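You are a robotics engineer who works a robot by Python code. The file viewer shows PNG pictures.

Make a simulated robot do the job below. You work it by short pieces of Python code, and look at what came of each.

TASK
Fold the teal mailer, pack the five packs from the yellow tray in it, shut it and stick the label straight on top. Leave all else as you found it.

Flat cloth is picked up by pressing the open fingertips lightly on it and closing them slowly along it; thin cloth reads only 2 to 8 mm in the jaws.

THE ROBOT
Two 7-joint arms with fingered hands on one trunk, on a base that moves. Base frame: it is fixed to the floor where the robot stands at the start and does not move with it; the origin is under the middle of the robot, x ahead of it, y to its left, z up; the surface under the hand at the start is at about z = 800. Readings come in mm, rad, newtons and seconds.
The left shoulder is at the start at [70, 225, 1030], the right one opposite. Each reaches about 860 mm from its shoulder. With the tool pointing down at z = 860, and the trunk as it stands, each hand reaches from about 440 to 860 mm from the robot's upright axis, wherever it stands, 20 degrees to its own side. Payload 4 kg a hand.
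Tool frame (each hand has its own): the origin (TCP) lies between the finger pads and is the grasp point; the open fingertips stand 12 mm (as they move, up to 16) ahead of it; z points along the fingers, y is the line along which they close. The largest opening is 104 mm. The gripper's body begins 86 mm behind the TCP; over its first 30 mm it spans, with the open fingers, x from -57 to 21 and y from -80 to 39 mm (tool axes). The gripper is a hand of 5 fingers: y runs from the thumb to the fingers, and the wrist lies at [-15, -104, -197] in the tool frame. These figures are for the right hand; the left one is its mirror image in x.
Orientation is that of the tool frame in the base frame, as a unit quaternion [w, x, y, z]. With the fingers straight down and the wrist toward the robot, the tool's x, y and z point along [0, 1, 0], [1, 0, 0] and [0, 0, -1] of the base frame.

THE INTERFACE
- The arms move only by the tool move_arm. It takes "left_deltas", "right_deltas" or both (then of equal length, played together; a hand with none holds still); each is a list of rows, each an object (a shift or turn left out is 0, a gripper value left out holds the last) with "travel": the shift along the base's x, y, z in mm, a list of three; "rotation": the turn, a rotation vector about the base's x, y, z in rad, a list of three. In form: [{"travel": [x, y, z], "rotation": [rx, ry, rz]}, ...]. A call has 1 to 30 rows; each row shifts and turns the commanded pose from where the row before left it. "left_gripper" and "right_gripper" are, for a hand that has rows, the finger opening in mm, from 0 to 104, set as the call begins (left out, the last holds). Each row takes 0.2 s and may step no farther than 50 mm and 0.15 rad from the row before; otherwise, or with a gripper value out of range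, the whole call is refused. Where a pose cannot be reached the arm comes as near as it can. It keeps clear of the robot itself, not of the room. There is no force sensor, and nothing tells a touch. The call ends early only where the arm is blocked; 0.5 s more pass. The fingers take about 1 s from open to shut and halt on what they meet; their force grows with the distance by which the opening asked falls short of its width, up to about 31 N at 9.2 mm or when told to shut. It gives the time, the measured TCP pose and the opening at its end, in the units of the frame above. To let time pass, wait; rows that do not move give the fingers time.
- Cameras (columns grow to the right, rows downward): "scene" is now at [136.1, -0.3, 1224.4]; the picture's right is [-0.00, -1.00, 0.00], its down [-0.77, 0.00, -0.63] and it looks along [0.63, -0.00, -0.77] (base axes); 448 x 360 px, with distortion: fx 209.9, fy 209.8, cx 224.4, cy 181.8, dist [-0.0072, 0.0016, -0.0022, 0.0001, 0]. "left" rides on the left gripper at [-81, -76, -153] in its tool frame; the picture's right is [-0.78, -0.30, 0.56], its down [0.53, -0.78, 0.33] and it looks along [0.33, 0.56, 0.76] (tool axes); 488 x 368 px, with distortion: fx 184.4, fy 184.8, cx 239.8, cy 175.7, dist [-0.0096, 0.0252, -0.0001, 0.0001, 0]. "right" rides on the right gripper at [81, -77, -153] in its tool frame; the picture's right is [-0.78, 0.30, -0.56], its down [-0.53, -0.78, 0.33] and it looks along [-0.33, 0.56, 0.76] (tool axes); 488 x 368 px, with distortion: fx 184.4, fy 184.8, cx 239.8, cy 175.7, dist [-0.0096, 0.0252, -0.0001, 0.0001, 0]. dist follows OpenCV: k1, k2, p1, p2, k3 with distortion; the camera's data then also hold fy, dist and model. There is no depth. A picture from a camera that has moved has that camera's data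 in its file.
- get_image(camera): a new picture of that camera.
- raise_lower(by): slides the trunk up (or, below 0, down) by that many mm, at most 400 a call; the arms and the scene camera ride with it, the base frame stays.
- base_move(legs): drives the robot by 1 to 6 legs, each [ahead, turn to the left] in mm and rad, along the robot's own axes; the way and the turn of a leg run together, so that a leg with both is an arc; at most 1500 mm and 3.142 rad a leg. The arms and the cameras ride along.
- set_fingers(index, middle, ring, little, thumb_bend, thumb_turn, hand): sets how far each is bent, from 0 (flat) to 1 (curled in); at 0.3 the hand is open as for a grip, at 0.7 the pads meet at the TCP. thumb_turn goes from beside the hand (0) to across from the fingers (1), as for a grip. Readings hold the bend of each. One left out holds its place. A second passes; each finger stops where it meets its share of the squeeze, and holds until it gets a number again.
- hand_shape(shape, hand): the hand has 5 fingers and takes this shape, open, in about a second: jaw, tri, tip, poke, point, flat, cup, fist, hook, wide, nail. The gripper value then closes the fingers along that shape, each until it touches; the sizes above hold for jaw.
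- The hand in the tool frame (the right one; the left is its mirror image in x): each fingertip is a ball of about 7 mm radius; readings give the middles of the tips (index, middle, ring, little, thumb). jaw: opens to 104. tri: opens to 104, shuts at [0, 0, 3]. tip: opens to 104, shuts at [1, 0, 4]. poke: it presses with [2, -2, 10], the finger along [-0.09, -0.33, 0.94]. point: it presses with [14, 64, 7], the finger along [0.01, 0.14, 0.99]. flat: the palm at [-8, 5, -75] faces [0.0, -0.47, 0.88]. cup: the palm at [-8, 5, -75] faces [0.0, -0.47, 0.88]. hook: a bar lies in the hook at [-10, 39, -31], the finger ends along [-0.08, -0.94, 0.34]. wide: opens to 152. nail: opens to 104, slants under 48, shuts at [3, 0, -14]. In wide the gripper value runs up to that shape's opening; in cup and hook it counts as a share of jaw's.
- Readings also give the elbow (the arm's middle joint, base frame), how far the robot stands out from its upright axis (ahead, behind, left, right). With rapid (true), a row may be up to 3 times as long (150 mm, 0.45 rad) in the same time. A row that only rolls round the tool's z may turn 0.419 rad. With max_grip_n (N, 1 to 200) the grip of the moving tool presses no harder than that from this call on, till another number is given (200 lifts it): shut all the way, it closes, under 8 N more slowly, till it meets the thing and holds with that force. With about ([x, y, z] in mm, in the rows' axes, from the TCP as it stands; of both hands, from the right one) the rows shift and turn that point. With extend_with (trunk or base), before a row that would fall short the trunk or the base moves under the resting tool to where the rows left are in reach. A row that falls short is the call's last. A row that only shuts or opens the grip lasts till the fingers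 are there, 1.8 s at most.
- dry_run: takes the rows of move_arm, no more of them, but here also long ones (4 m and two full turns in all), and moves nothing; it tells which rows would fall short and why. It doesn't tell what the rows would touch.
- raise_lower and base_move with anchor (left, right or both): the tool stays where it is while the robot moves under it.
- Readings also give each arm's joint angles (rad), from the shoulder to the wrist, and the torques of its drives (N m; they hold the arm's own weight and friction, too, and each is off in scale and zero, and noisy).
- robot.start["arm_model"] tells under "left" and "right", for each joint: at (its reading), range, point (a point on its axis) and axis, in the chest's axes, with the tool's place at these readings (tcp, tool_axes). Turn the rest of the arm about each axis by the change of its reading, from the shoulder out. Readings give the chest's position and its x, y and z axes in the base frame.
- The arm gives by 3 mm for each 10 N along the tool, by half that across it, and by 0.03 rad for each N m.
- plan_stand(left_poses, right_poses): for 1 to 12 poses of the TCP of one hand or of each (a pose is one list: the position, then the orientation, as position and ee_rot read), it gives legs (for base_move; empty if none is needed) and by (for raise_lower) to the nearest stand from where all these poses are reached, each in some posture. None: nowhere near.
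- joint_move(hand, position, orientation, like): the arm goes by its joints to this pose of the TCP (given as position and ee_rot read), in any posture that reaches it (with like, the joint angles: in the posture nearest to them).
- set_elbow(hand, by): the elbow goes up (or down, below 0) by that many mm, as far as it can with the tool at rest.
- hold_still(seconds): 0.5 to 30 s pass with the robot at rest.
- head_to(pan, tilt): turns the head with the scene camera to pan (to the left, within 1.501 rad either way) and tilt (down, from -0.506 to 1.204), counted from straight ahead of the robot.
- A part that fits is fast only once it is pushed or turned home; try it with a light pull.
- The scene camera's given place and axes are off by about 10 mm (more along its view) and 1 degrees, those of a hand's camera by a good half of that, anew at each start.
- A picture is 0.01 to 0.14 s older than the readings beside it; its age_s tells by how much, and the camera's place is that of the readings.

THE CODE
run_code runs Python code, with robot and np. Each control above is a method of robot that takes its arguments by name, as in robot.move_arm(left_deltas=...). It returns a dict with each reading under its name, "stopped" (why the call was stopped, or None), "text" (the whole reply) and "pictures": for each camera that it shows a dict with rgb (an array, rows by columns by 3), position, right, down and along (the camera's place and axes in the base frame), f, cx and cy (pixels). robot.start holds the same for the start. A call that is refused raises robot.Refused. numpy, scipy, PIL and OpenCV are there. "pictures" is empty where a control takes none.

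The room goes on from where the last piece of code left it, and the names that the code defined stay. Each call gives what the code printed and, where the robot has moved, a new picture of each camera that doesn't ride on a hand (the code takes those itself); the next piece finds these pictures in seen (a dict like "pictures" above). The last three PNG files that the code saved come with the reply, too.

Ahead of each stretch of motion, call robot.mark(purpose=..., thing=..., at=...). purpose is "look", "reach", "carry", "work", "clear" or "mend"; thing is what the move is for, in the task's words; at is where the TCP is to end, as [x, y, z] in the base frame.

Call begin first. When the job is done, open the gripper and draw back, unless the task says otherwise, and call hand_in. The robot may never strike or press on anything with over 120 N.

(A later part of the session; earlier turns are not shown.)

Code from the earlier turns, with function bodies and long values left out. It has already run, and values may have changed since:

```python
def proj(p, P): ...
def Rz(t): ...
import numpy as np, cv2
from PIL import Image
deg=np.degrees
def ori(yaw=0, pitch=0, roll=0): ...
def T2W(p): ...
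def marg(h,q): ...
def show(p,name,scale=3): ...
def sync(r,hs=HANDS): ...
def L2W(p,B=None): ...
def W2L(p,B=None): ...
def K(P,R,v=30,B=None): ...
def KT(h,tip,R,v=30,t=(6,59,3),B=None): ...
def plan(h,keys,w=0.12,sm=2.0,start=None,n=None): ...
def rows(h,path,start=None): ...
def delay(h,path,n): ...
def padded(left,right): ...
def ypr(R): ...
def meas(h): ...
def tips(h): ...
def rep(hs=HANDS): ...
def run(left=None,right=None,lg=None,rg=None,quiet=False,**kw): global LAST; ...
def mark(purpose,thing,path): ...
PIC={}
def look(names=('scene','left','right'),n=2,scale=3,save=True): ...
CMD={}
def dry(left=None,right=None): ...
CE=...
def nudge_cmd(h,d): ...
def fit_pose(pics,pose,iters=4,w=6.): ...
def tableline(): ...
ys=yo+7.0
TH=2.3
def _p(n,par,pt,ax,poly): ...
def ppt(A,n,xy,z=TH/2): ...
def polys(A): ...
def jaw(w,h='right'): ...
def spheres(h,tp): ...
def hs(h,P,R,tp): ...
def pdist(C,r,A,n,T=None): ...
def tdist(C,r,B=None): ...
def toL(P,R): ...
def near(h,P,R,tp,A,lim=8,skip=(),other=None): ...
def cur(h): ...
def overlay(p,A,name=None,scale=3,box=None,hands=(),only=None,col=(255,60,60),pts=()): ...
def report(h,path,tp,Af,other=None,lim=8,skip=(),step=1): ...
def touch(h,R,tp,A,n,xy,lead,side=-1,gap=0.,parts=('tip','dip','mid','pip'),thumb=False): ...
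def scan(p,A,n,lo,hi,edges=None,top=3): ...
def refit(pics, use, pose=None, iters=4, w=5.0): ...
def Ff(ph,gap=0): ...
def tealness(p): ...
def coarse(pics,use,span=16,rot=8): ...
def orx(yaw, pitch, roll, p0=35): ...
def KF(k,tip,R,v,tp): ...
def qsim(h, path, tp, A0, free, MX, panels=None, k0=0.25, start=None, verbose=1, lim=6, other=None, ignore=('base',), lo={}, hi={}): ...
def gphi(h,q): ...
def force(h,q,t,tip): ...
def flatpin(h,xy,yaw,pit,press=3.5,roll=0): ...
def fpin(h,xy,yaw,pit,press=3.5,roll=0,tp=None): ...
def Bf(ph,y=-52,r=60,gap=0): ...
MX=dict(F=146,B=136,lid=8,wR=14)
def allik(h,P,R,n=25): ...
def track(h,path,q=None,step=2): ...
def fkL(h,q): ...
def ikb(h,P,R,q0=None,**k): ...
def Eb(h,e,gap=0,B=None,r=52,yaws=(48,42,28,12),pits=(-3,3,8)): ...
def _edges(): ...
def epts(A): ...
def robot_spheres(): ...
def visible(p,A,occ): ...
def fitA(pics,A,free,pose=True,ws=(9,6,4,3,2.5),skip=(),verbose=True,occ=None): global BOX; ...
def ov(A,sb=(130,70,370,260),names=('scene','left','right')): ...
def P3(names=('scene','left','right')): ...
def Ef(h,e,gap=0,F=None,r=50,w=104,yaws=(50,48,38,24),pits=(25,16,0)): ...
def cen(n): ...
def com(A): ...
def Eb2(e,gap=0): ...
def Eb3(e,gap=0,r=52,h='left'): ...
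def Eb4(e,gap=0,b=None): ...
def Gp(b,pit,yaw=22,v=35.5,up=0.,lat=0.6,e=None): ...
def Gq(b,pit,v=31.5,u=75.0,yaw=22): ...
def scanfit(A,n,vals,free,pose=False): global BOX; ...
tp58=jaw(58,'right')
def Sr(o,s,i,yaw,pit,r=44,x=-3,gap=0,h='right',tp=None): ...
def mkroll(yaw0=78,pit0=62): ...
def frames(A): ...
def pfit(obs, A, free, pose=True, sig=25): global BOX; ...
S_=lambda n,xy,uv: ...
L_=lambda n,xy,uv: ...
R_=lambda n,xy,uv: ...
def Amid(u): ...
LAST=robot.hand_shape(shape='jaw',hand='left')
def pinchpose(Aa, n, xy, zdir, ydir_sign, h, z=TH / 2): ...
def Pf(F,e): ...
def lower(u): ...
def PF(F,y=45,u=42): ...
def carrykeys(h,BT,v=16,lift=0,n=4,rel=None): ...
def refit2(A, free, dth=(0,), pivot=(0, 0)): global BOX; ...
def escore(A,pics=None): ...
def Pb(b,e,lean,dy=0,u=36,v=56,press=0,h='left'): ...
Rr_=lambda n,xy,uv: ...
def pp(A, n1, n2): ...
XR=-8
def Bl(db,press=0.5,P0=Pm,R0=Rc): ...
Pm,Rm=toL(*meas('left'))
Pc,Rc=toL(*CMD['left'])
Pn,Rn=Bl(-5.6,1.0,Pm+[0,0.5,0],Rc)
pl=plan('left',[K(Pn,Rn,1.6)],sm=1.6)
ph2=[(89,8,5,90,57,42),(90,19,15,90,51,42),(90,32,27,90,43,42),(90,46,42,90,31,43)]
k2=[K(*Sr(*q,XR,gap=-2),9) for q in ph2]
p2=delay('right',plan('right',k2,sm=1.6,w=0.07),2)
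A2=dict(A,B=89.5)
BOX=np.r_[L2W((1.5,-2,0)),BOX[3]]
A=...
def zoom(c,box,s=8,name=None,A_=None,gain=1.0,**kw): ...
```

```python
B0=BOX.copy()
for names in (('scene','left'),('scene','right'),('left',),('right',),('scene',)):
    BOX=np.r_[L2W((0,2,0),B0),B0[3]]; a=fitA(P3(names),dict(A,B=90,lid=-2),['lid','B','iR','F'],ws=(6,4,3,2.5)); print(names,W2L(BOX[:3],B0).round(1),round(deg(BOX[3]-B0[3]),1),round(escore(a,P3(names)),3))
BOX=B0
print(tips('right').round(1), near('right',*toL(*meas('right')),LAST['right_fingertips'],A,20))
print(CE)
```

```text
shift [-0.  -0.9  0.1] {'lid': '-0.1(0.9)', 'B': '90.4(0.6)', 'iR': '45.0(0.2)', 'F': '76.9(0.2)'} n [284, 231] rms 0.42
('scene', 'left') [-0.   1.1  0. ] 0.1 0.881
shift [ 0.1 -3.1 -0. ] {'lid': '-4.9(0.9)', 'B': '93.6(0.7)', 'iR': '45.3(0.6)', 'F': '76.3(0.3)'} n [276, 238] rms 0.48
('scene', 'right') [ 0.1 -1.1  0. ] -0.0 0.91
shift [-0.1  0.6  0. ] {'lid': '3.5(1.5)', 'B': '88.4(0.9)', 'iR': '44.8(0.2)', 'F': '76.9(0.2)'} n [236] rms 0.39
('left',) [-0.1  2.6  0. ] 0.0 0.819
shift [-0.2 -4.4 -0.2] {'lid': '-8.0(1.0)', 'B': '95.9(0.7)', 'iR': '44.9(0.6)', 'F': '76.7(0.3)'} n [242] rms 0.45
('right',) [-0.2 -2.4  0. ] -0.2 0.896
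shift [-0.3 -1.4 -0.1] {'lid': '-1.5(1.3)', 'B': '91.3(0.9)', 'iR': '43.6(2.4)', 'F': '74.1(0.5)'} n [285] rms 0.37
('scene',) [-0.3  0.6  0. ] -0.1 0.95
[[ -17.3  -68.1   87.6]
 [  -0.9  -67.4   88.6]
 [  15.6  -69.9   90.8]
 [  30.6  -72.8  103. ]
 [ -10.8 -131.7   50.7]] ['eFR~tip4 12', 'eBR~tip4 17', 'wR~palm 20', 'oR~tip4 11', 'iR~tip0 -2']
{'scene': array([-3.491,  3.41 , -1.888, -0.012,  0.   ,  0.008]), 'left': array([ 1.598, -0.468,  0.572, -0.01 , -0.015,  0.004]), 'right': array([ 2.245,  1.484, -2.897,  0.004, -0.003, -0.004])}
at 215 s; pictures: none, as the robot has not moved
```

```python
BOX=np.r_[L2W((0,0,0),B0),B0[3]]
A.update(B=89.8,lid=-1,oR=90)
def Sp(T,w,pit,x=-19,ty=-122.5,h='right',fs=0.48,gap=-1.5):
    # thumb beside the outer wall, fingers on the inner wall folded by T
    sg=1 if h=='right' else -1; c='R' if sg>0 else 'L'; tp=jaw(w,h); R=ori(sg*90,pit)
    a=dict(A,**{'o'+c:90,'s'+c:T*fs,'i'+c:T*(1-fs)}); Tt=frames(a)
    C,r,nm=hs(h,np.zeros(3),R,tp); m=np.array([q[:3] in('tip','dip','mid','pip') and q not in('tip4','tip_ip') for q in nm])
    P=np.array([x,sg*ty-(R@np.array(tp[4]))[1],130.])
    for it in range(300):
        d=pdist(C[m]+P,r[m],a,'i'+c,Tt).min()-gap
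        if abs(d)<0.03: break
        P[2]-=d
    return P,R
for T,w,pit in ((90,40,30),(110,40,25),(128,40,20),(145,40,12),(160,26,6),(170,16,2)):
    P,R=Sp(T,w,pit); a=dict(A,sR=T*.48,iR=T*.52); print(T,P.round(1),(np.array(jaw(w))@R.T+P)[[0,1,4]].round(),near('right',P,R,jaw(w),a,8,other=cur('left')))
print(toL(*CMD['right'])[0])
```

```text
90 [-19.  -99.8  76.2] [[ -25.  -75.   86.]
 [  -8.  -74.   86.]
 [ -19. -122.   60.]] ['eFR~tip4 3', 'oR~tip4 1', 'iR~tip1 -1']
110 [-19.  -98.4  65.3] [[ -25.  -73.   73.]
 [  -8.  -72.   73.]
 [ -19. -122.   51.]] ['eFR~tip4 3', 'oR~tip4 1', 'iR~tip1 -1']
128 [-19.  -97.3  52.7] [[ -25.  -71.   58.]
 [  -8.  -70.   58.]
 [ -19. -122.   41.]] ['eFR~tip4 3', 'oR~tip4 1', 'iR~tip1 -1']
145 [-19.  -95.9  33.4] [[ -25.  -69.   35.]
 [  -8.  -68.   35.]
 [ -19. -122.   25.]] ['eFR~tip4 3', 'oR~tip4 1', 'iR~tip0 -1']
160 [ -19.  -102.    31.5] [[ -25.  -82.   30.]
 [  -8.  -82.   30.]
 [ -19. -122.   27.]] ['eFR~tip4 3', 'oR~tip4 1', 'iR~tip0 -1']
170 [ -19.  -106.7   37.6] [[ -25.  -92.   34.]
 [  -8.  -92.   34.]
 [ -19. -122.   34.]] ['eFR~tip4 3', 'oR~tip4 1', 'iR~tip0 -1']
[ -13.01  -101.356   71.904]
at 215 s; pictures: none, as the robot has not moved
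```

```python
XP=-13
p3=plan('right',[K(*Sp(110,40,25,XP),7),K(*Sp(130,40,19,XP),6)],sm=1.6,w=0.06)
if dry(right=p3):
    mark('work','teal mailer: roll the right inner wall down inside',p3)
    run(right=p3,rg=40); rep(('left',))
    look(n=2)
    A.update(sR=62,iR=66)
    A=fitA(P3(('scene','left')),A,['lid','B','oR','iR','F'],ws=(7,5,3,2.5)); print(escore(A)); ov(A)
```

```text
dry 6 rows: every row is in reach
t 216.5 stopped: None
  right at [-10.7 -96.1  63.5] ypr [89.6 20.7 -0.4] err [ 2.3  1.  12.5] rot [ 0.03  -0.007 -0.006] w 46.1
    q [0.372, 0.703, -0.614, 1.62, 1.66, -0.974, -1.155] tq [2.52, 6.01, -0.73, -1.81, -1.28, -0.86, -0.32] elbow [-241. -455.  229.]
t 216.5 stopped: None
  left at [21.3 81.1 35.5] ypr [-76.9  -0.8  34.2] err [-0.4 -0.2 -0.8] rot [-0.001 -0.001  0.007] w 0.2
    q [0.763, 0.569, -1.269, 1.634, 0.775, -0.611, -0.691] tq [15.28, -1.19, 5.27, 6.76, 0.57, 0.91, 0.1] elbow [-326.  362.  260.]
shift [0.4 0.8 0. ] {'lid': '-1.6(1.0)', 'B': '91.7(0.7)', 'oR': '89.7(0.6)', 'iR': '70.1(2.0)', 'F': '77.2(0.2)'} n [269, 179] rms 0.46
0.8273979083152515
at 217 s; pictures: scene, scene.png, left.png, right.png
```

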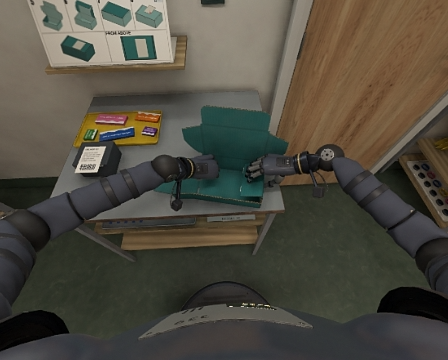

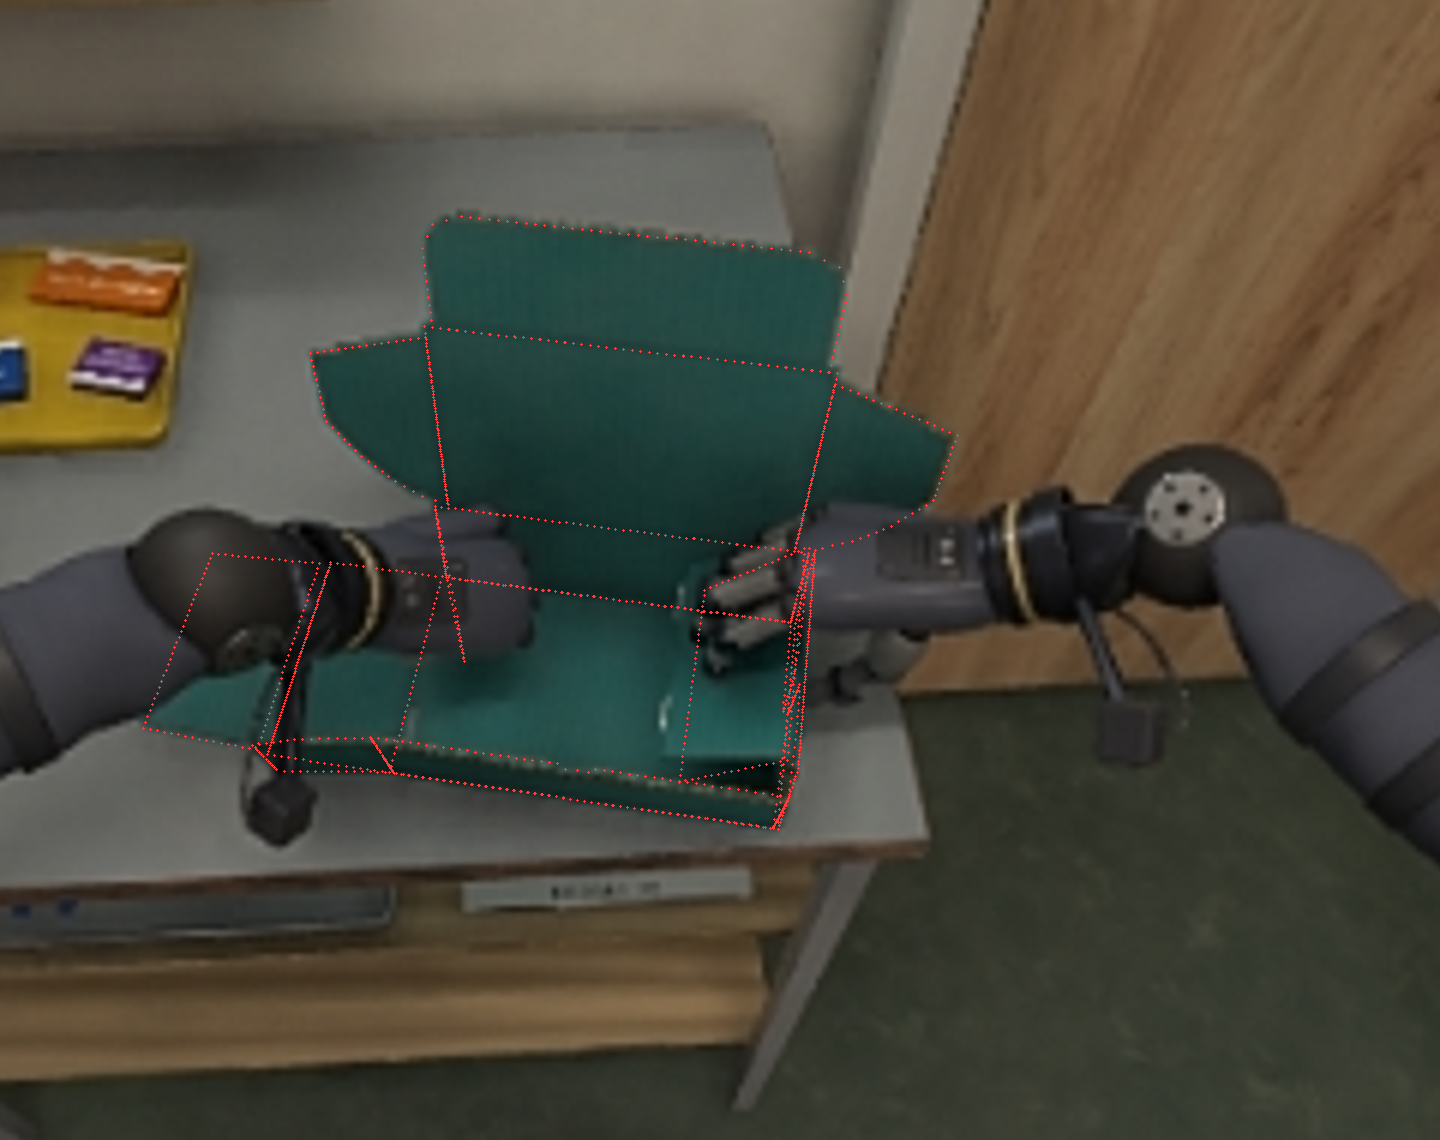

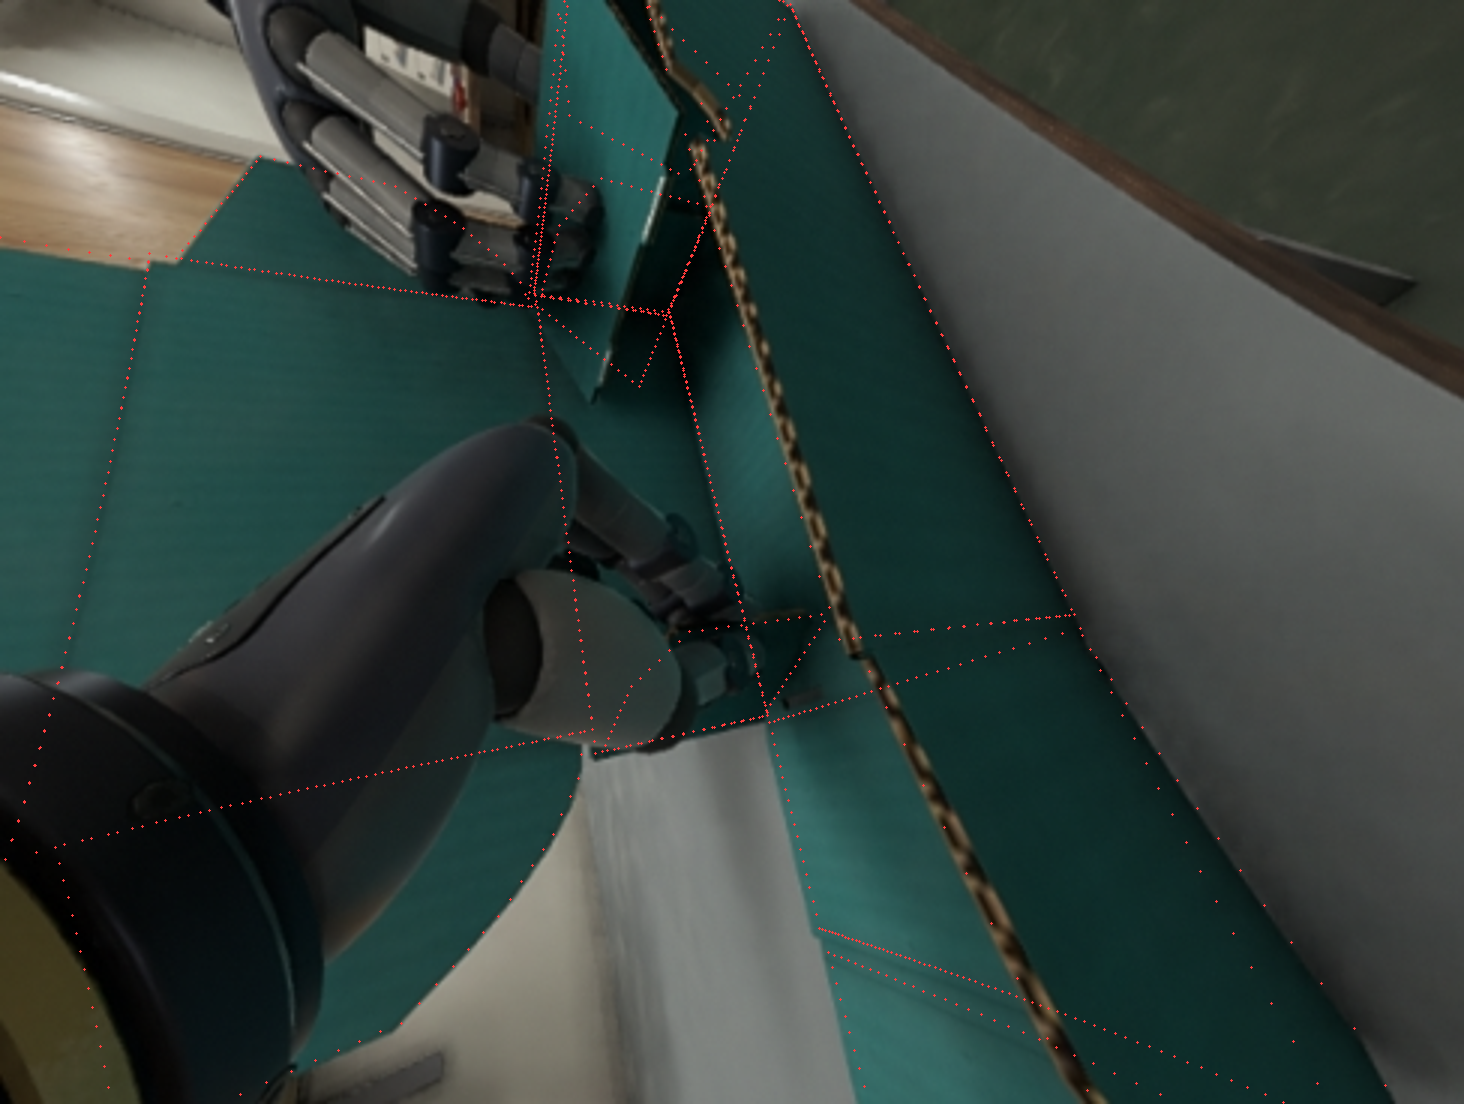

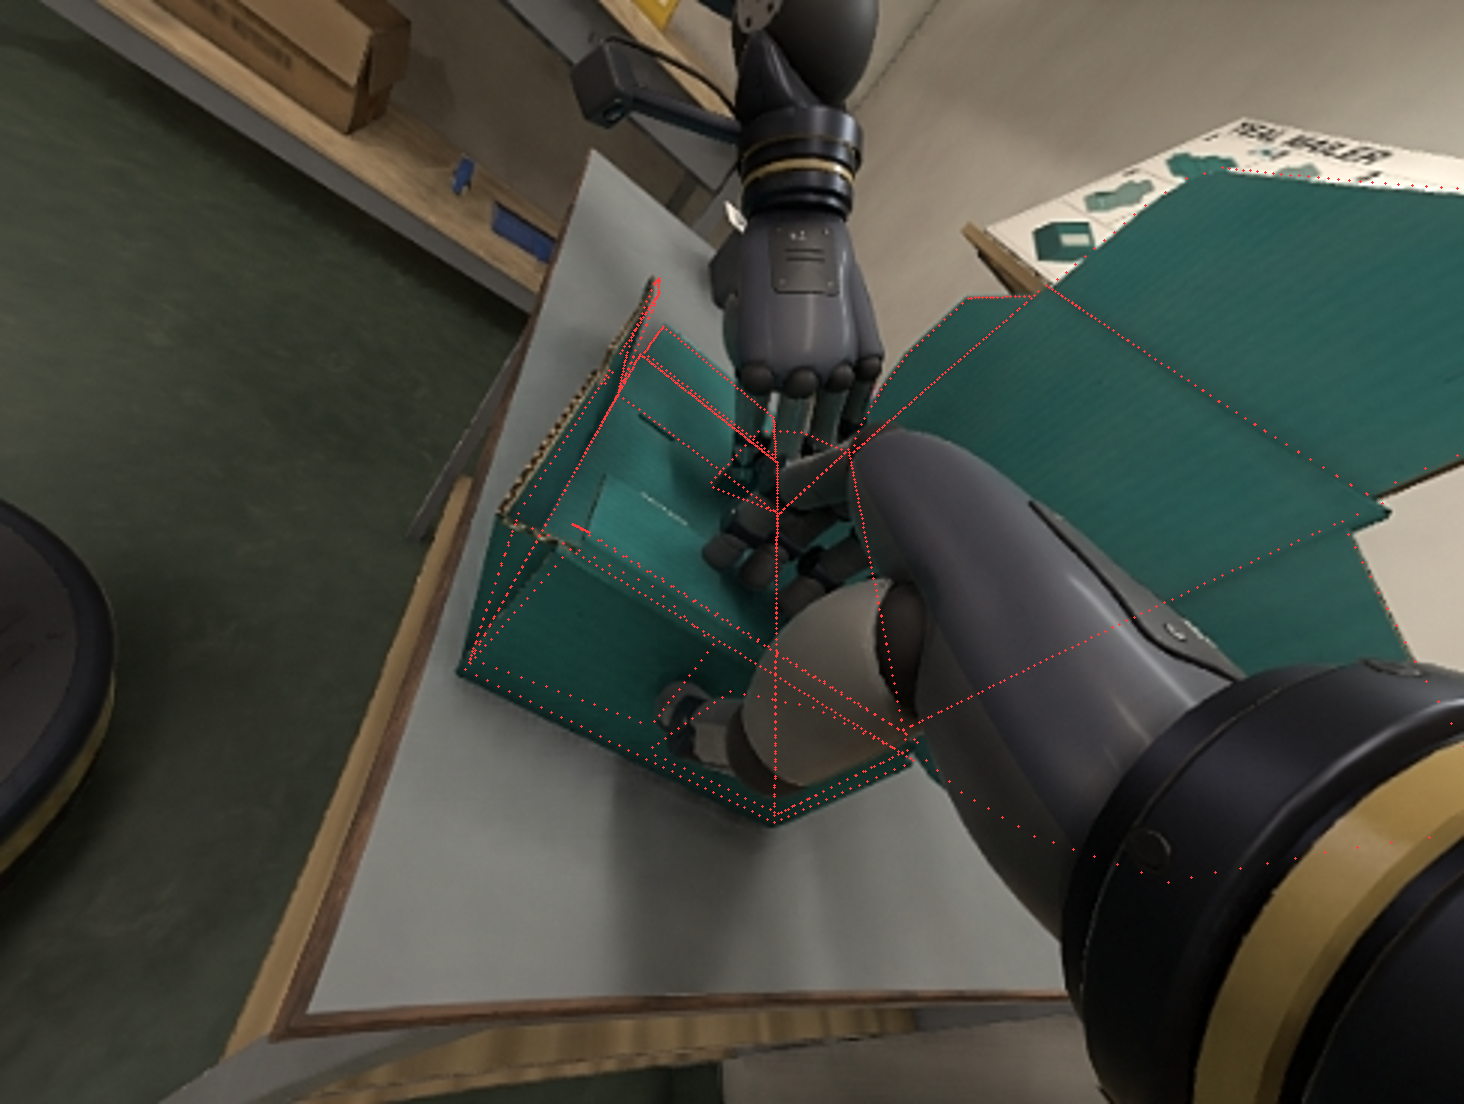

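```python
A.update(sR=45,iR=66,B=90)
A=fitA(P3(('scene','left')),A,['lid','B','oR','iR','F'],ws=(5,3,2.5)); print(escore(A))
print(tips('right').round(1), LAST['right_fingertips'], near('right',*toL(*meas('right')),LAST['right_fingertips'],A,15))
look(('right','left'),n=5,save=False)
zoom('right',(150,140,250,220),13,'r0',gain=1.8); zoom('left',(140,0,260,150),9,'l0',gain=2.0); zoom('scene',(215,145,275,215),16,'s0',gain=1.6); None
```

```text
shift [ 0.1  0.2 -0. ] {'lid': '-1.5(1.0)', 'B': '91.6(0.6)', 'oR': '89.9(0.5)', 'iR': '64.2(0.8)', 'F': '77.2(0.2)'} n [272, 204] rms 0.45
0.8524784230970267
[[ -16.9  -66.    70.5]
 [  -0.2  -65.    72.2]
 [  16.5  -70.9   73.7]
 [  32.6  -74.6   85.3]
 [ -11.  -121.7   52.6]] [[5.9, 31.6, 4.4], [-10.8, 33.2, 3.3], [-27.5, 28.2, 0.0], [-43.7, 28.9, -12.1], [-0.2, -26.9, 1.5]] ['eFR~tip4 3', 'eBR~tip4 9', 'oR~tip4 0', 'sR~tip_ip 13', 'iR~tip0 -3']
at 217 s; pictures: r0.png, l0.png, s0.png
```

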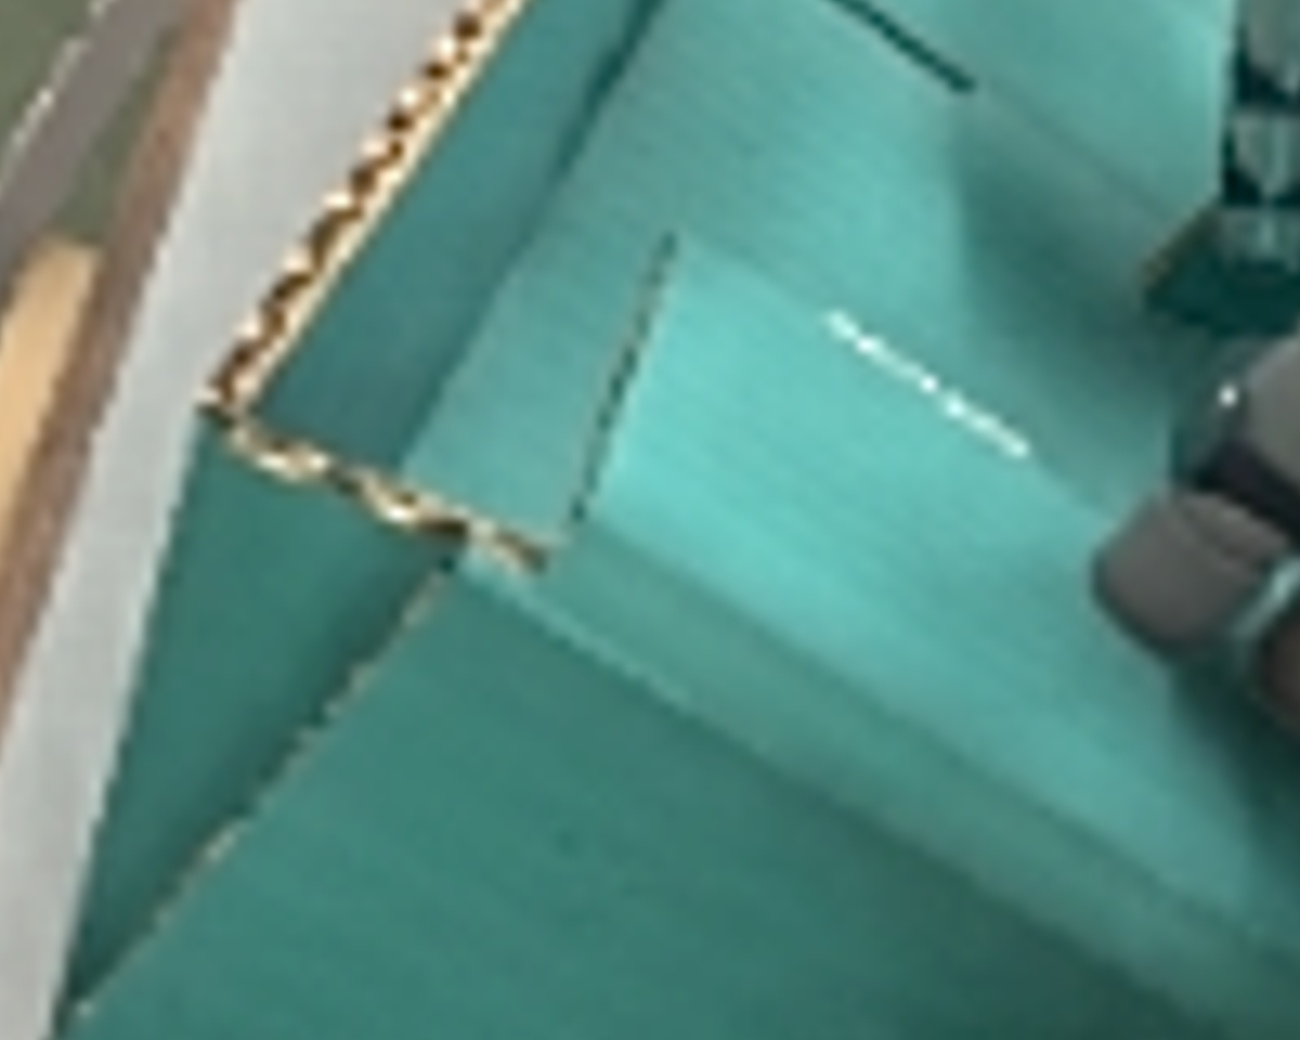

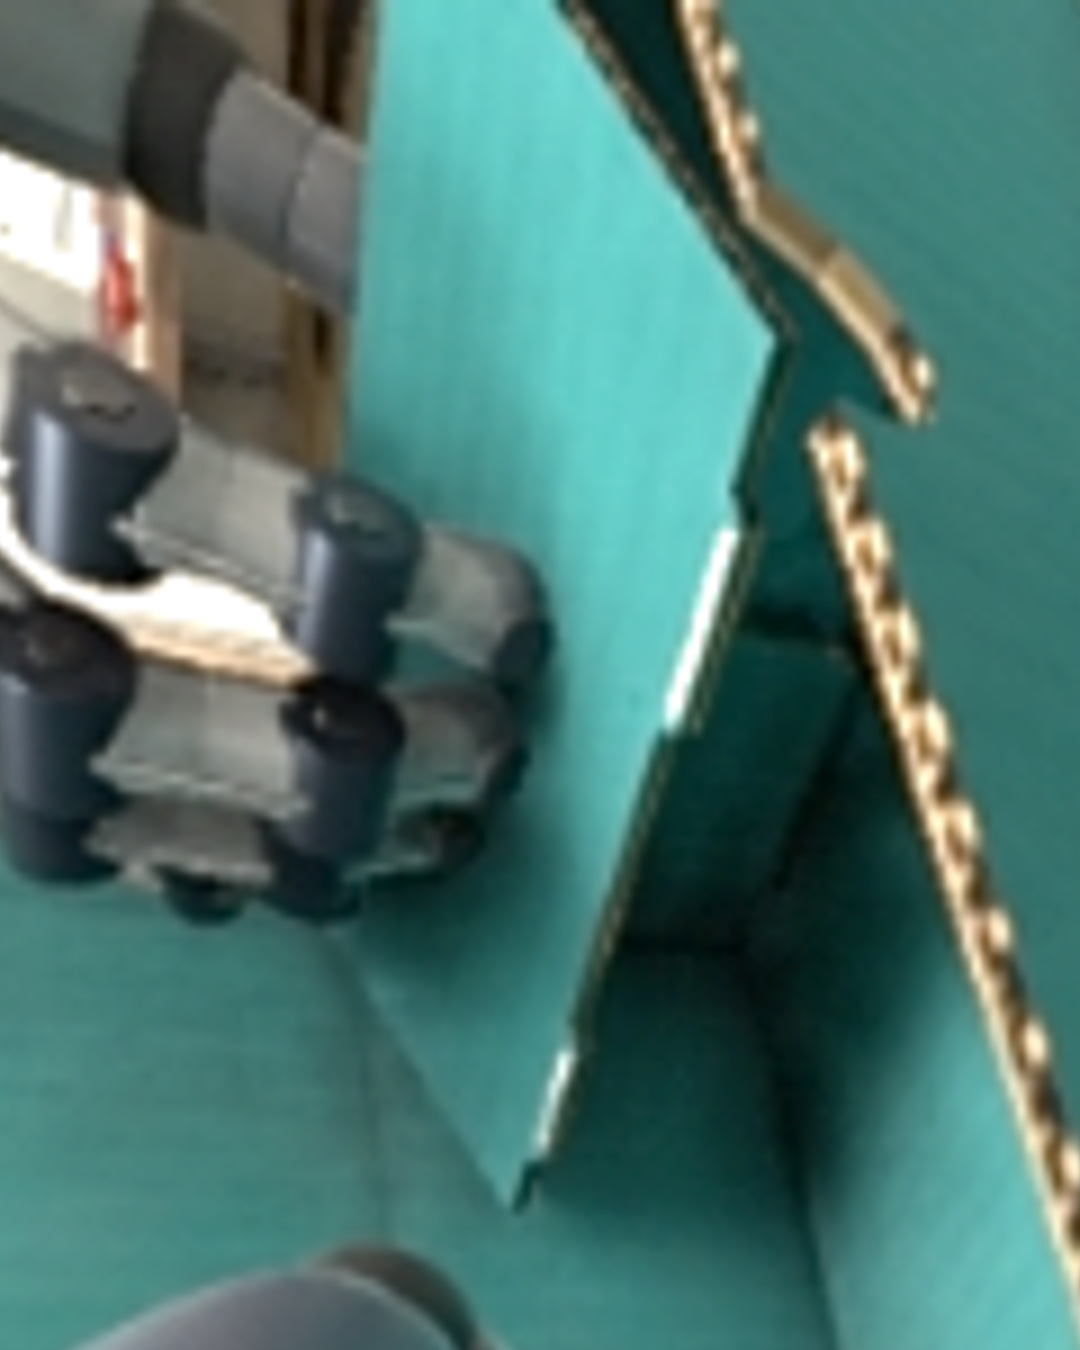

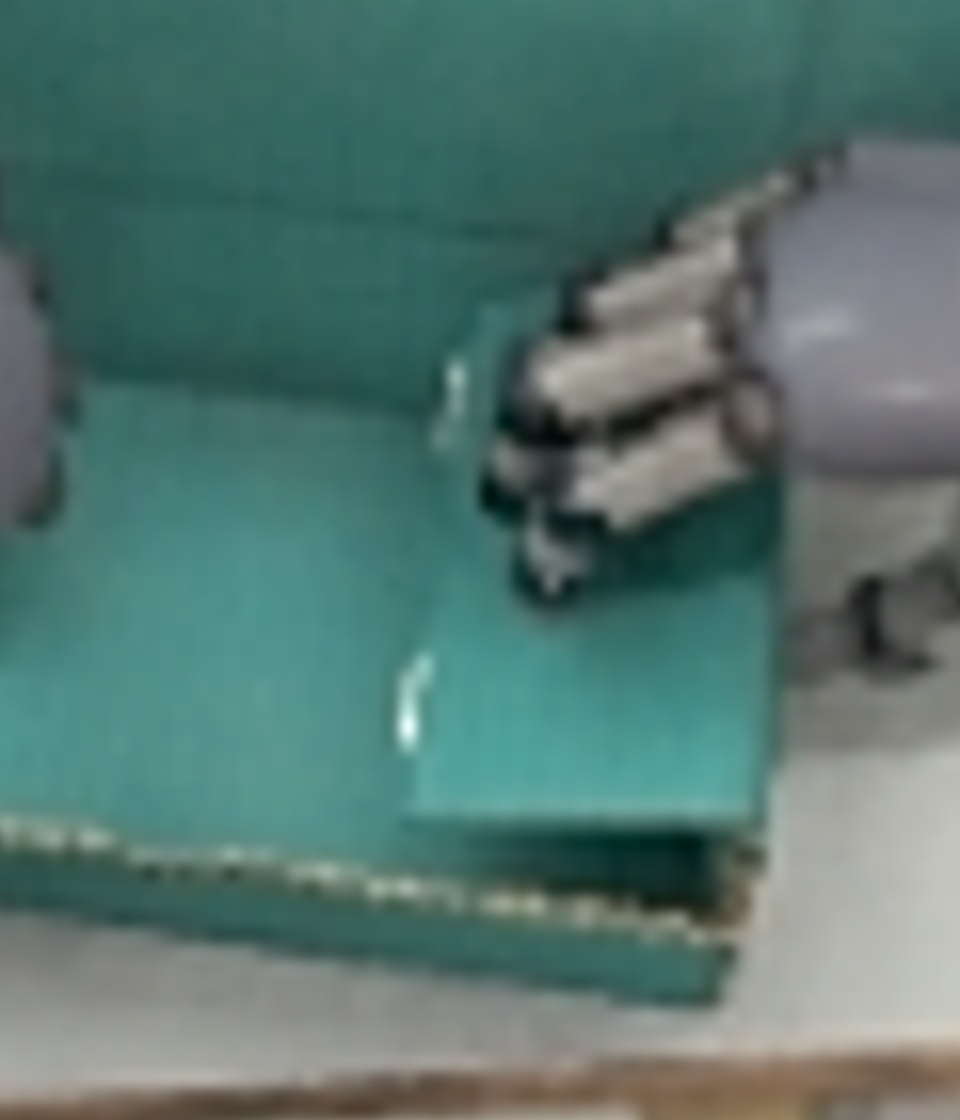

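```python
B0=BOX.copy()
for s_ in (20,45,70,90):
    BOX=B0.copy(); a=fitA(P3(('scene','left')),dict(A,sR=s_,iR=109-s_),['iR'],pose=False,ws=(5,3,2.5),verbose=False); print(s_,round(a['iR'],1),round(escore(a,P3(('left',))),3),round(escore(a,P3(('scene',))),3))
BOX=np.r_[L2W((0,-3.5,0),B0),B0[3]]
a=fitA(P3(('right',)),dict(A,sR=75,iR=32),['lid','B','iR','F','oR'],ws=(5,3,2.5))
im=zoom('right',(150,140,250,220),13,'r0',gain=1.8)
cols={'sR':(255,0,0),'eFR':(255,255,0),'oR':(0,0,255),'iR':(255,0,255)}
im=im.copy()
for n,c in cols.items():
    q=polys(a)[n]; uv=(proj(PIC['right'],q@Rz(BOX[3]).T+BOX[:3])+0.5-[150,140])*13-0.5
    cv2.polylines(im,[uv.astype(np.int32)],True,c,1)
Image.fromarray(im).save('r0.png'); BOX=B0
```

```text
20 92.0 0.812 0.95
45 64.2 0.82 0.924
70 36.5 0.821 0.925
90 14.8 0.814 0.928
shift [-1.   0.1 -0. ] {'lid': '-7.7(1.1)', 'B': '95.8(0.8)', 'iR': '32.8(0.9)', 'F': '76.6(0.3)', 'oR': '89.9(1.1)'} n [223] rms 0.46
at 217 s; pictures: r0.png
```

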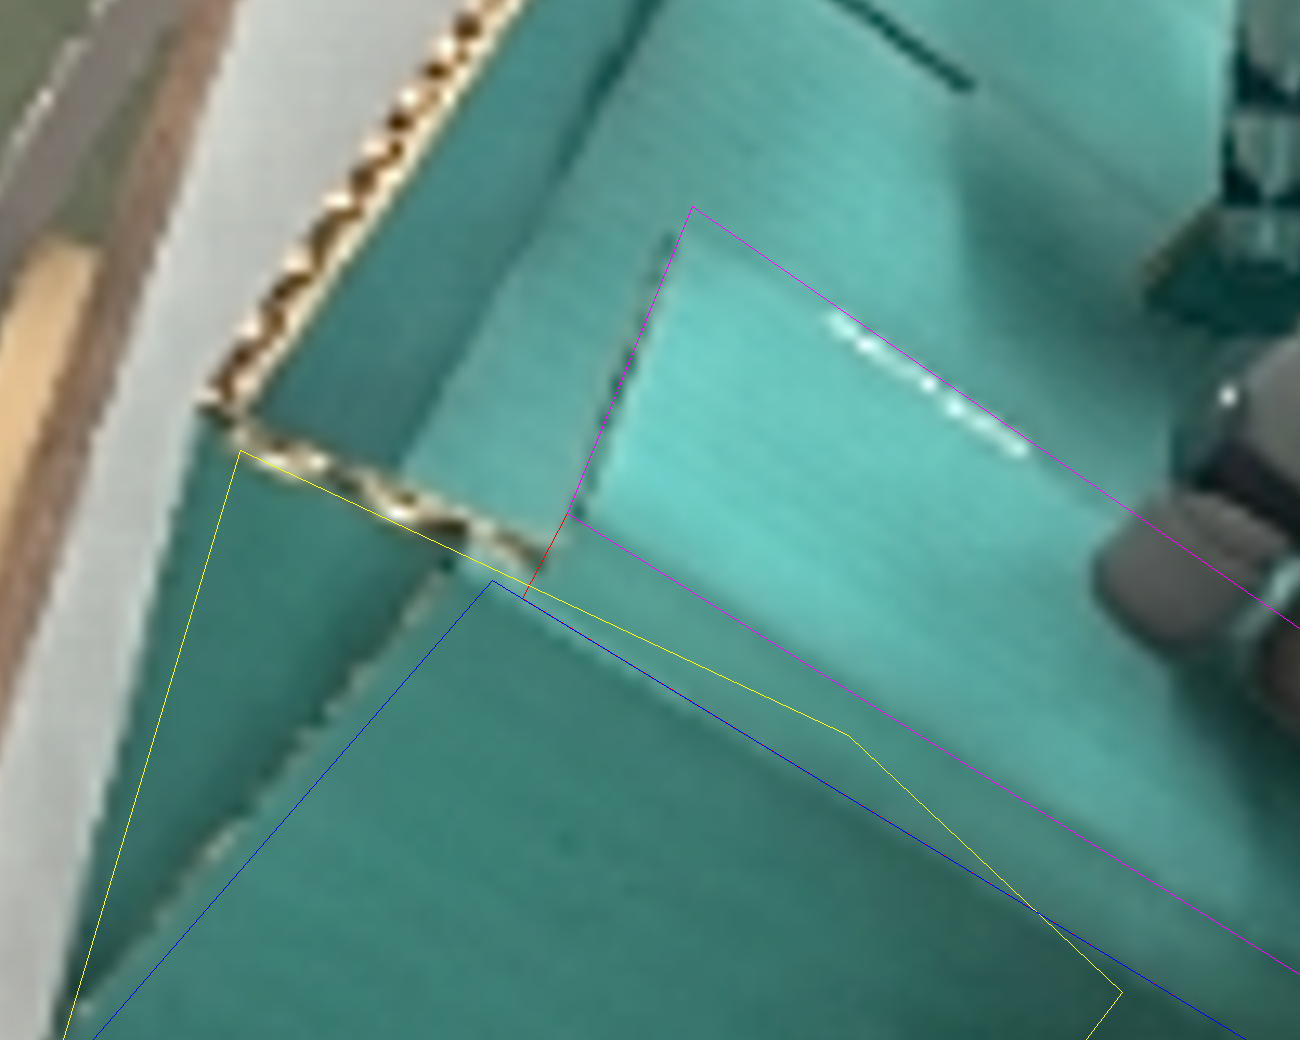

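```python
A.update(sR=22,iR=88,B=90,lid=-1)
def Ip(tip,w,yaw,pit,roll,h='right'):
    R=ori(yaw,pit,roll); return np.array(tip,float)-R@np.array(jaw(w,h)[0]),R
Aq=dict(A,sR=22,iR=76)
# index tip centre on the inner wall at that fold
X=ppt(Aq,'iR',(-17,-(ys+42))); nrm=-frames(Aq)['iR'][0][:,2]; TIP=X+nrm*(TH/2+5.5); print(TIP.round(1))
for w,yaw,pit,roll in ((64,90,19,0),(64,80,17,-6),(64,68,15,-10),(86,68,15,-10),(86,50,14,-13),(86,35,14,-14),(86,22,14,-14),(72,22,16,-14),(58,22,18,-14)):
    P,R=Ip(TIP,w,yaw,pit,roll); T5=np.array(jaw(w))@R.T+P
    print(w,yaw,P.round(),'thumb',T5[4].round(),'mid',pdist(T5[:4],np.full(4,7.),Aq,'iR').round(1),near('right',P,R,jaw(w),Aq,12,other=cur('left')))
```

```text
[-17.  -67.7  81.8]
64 90 [ -11. -105.   72.] thumb [ -11. -142.   57.] mid [-1.5 -2.   1.8 16.2] ['iR~tip1 -2']
64 80 [ -17. -106.   74.] thumb [ -22. -143.   60.] mid [-1.5 -0.7  4.5 20.3] ['iR~tip0 -1']
64 68 [ -25. -106.   76.] thumb [ -37. -142.   64.] mid [-1.5  0.   5.9 22.6] ['iR~tip0 -1']
86 68 [ -28. -116.   73.] thumb [ -44. -161.   58.] mid [-1.5 -0.2  5.7 23.4] ['iR~tip0 -1']
86 50 [ -42. -110.   74.] thumb [ -71. -149.   60.] mid [-1.5  0.1  6.2 24.5] ['iR~tip0 -1']
86 35 [ -52. -102.   75.] thumb [ -90. -133.   61.] mid [-1.5 -0.1  6.  24.4] ['iR~tip0 -1']
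86 22 [-59. -93.  75.] thumb [-103. -115.   61.] mid [-1.5 -0.3  5.5 24.1] ['F~tip4 10', 'eFR~tip4 10', 'sR~tip2 9', 'iR~tip0 -1']
72 22 [-53. -91.  75.] thumb [ -90. -109.   61.] mid [-1.5 -0.2  5.7 23.3] ['F~tip4 -4', 'eFR~tip4 -4', 'oR~tip4 10', 'sR~tip2 10', 'iR~tip0 -1']
58 22 [-47. -88.  76.] thumb [ -77. -104.   62.] mid [-1.5 -0.   5.8 22.5] ['F~tip_ip -8', 'eFR~tip_ip -3', 'oR~tip4 2', 'sR~tip4 8', 'iR~tip0 -2']
at 217 s; pictures: none, as the robot has not moved
```

```python
TIP=np.array([-17,-67.5,80.5])
Pm,Rm=toL(*meas('right'))
pa=plan('right',[K(Pm+[0,-3,3],ori(89,20,-1),14),K(*Ip(TIP,64,84,18,-4),12),K(*Ip(TIP,64,70,15,-9),12)],sm=1.3,w=0.12)
pb=plan('right',[K(*Ip(TIP,86,64,15,-10),14),K(*Ip(TIP,86,48,14,-12),14),K(*Ip(TIP,86,30,14,-13),14),K(*Ip(TIP,86,11,14,-13),14)],sm=1.3,w=0.12,start=pa[-1])
for p,w in ((pa,64),(pb,86)):
    for P,R in p:
        Pl,Rl=toL(P,R); T5=np.array(jaw(w))@Rl.T+Pl; print(w,Pl.round(),T5[0].round(),T5[4].round(),near('right',Pl,Rl,jaw(w),Aq,9,other=cur('left')))
ok=dry(right=pa+pb)
```

```text
64 [-13. -99.  56.] [-19. -61.  66.] [ -13. -135.   41.] ['iR~tip2 -3']
64 [ -12. -101.   66.] [-17. -63.  76.] [ -13. -138.   51.] ['iR~tip1 -7']
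64 [ -15. -105.   72.] [-17. -67.  80.] [ -18. -142.   57.] ['iR~tip0 -3']
64 [ -19. -106.   73.] [-17. -67.  80.] [ -25. -143.   60.] ['iR~tip0 -3']
64 [ -22. -106.   74.] [-17. -67.  80.] [ -32. -142.   62.] ['iR~tip0 -3']
64 [ -24. -106.   75.] [-17. -68.  81.] [ -35. -142.   62.] ['iR~tip0 -3']
86 [ -27. -110.   74.] [-15. -62.  82.] [ -43. -155.   58.] ['iR~tip0 -0']
86 [ -34. -113.   72.] [-17. -67.  81.] [ -55. -157.   57.] ['iR~tip0 -3']
86 [ -39. -111.   73.] [-17. -67.  80.] [ -65. -152.   58.] ['iR~tip0 -3']
86 [ -44. -108.   73.] [-17. -67.  80.] [ -75. -146.   59.] ['iR~tip0 -3']
86 [ -49. -105.   73.] [-17. -67.  80.] [ -83. -139.   59.] ['iR~tip0 -3']
86 [ -53. -101.   73.] [-17. -67.  80.] [ -91. -131.   59.] ['iR~tip0 -3']
86 [-57. -97.  73.] [-17. -67.  80.] [ -98. -121.   59.] ['iR~tip0 -3']
86 [-60. -91.  73.] [-16. -67.  80.] [-104. -111.   59.] ['sR~tip2 8', 'iR~tip0 -3']
86 [-62. -87.  73.] [-17. -67.  80.] [-109. -101.   59.] ['sR~tip2 7', 'iR~tip0 -3']
86 [-63. -85.  73.] [-17. -68.  80.] [-110.  -97.   59.] ['sR~tip2 7', 'iR~tip0 -3']
dry 16 rows: every row is in reach
at 217 s; pictures: scene
```

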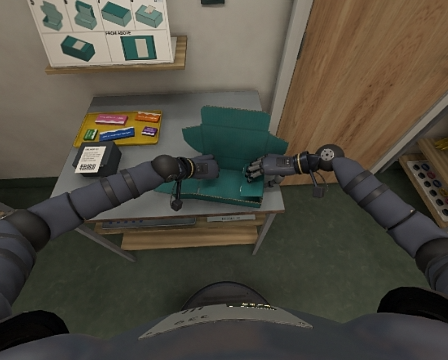

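```python
mark('mend','teal mailer: bring the thumb to the leaning front wall, whose ear blocks the roll',pb)
run(right=pa,rg=64,quiet=True)
rep(('right',)); print(tips('right').round(1))
run(right=pb,rg=86); rep(('left',)); print(tips('right').round(1))
look(n=2)
A.update(sR=22,iR=78)
A=fitA(P3(('scene','left')),A,['lid','B','oR','iR','F'],ws=(9,6,4,3,2.5)); print(escore(A)); ov(A)
```

```text
t 218.2 stopped: None
  right at [ -22.2 -105.7   75.6] ypr [69.9 15.1 -9.1] err [1.3 0.1 0.8] rot [ 0.001 -0.001 -0.001] w 65.4
    q [0.192, 0.782, -0.592, 1.991, 0.951, -0.747, -0.449] tq [9.27, 6.12, 3.02, 4.83, 0.2, 0.47, 0.01] elbow [-286. -483.  231.]
[[ -14.7  -65.8   81.4]
 [   0.8  -72.4   84.1]
 [  13.8  -79.8   89.4]
 [  26.8  -83.1  104.1]
 [ -33.3 -142.4   62.3]]
t 220.5 stopped: None
  right at [-62.9 -83.5  74.2] ypr [ 10.7  14.4 -13.1] err [0.6 1.  1. ] rot [-0.001 -0.007 -0.004] w 87.0
    q [-0.11, 0.122, -0.621, 2.133, -0.63, -1.328, 0.51] tq [4.07, -2.53, -0.12, 6.02, -0.15, 0.21, -0.08] elbow [-407. -311.  135.]
t 220.5 stopped: None
  left at [19.2 80.1 37.3] ypr [-77.   -0.7  34. ] err [-2.  -0.2  1. ] rot [-0.004  0.002  0.005] w 0.2
    q [0.763, 0.571, -1.269, 1.639, 0.775, -0.613, -0.688] tq [16.72, 1.73, 6.86, 4.54, -0.08, 0.82, -0.06] elbow [-328.  364.  261.]
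[[ -16.3  -67.    80.9]
 [ -12.8  -83.5   85.8]
 [ -11.4  -98.3   91.7]
 [ -11.9 -110.3  111.1]
 [-110.3  -96.1   59.3]]
shift [-3.1 -0.7 -0.7] {'lid': '0.3(0.7)', 'B': '89.7(0.5)', 'oR': '84.9(0.8)', 'iR': '79.3(1.0)', 'F': '76.9(0.2)'} n [225, 244] rms 0.39
0.8886241161942843
at 221 s; pictures: scene, scene.png, left.png, right.png
```

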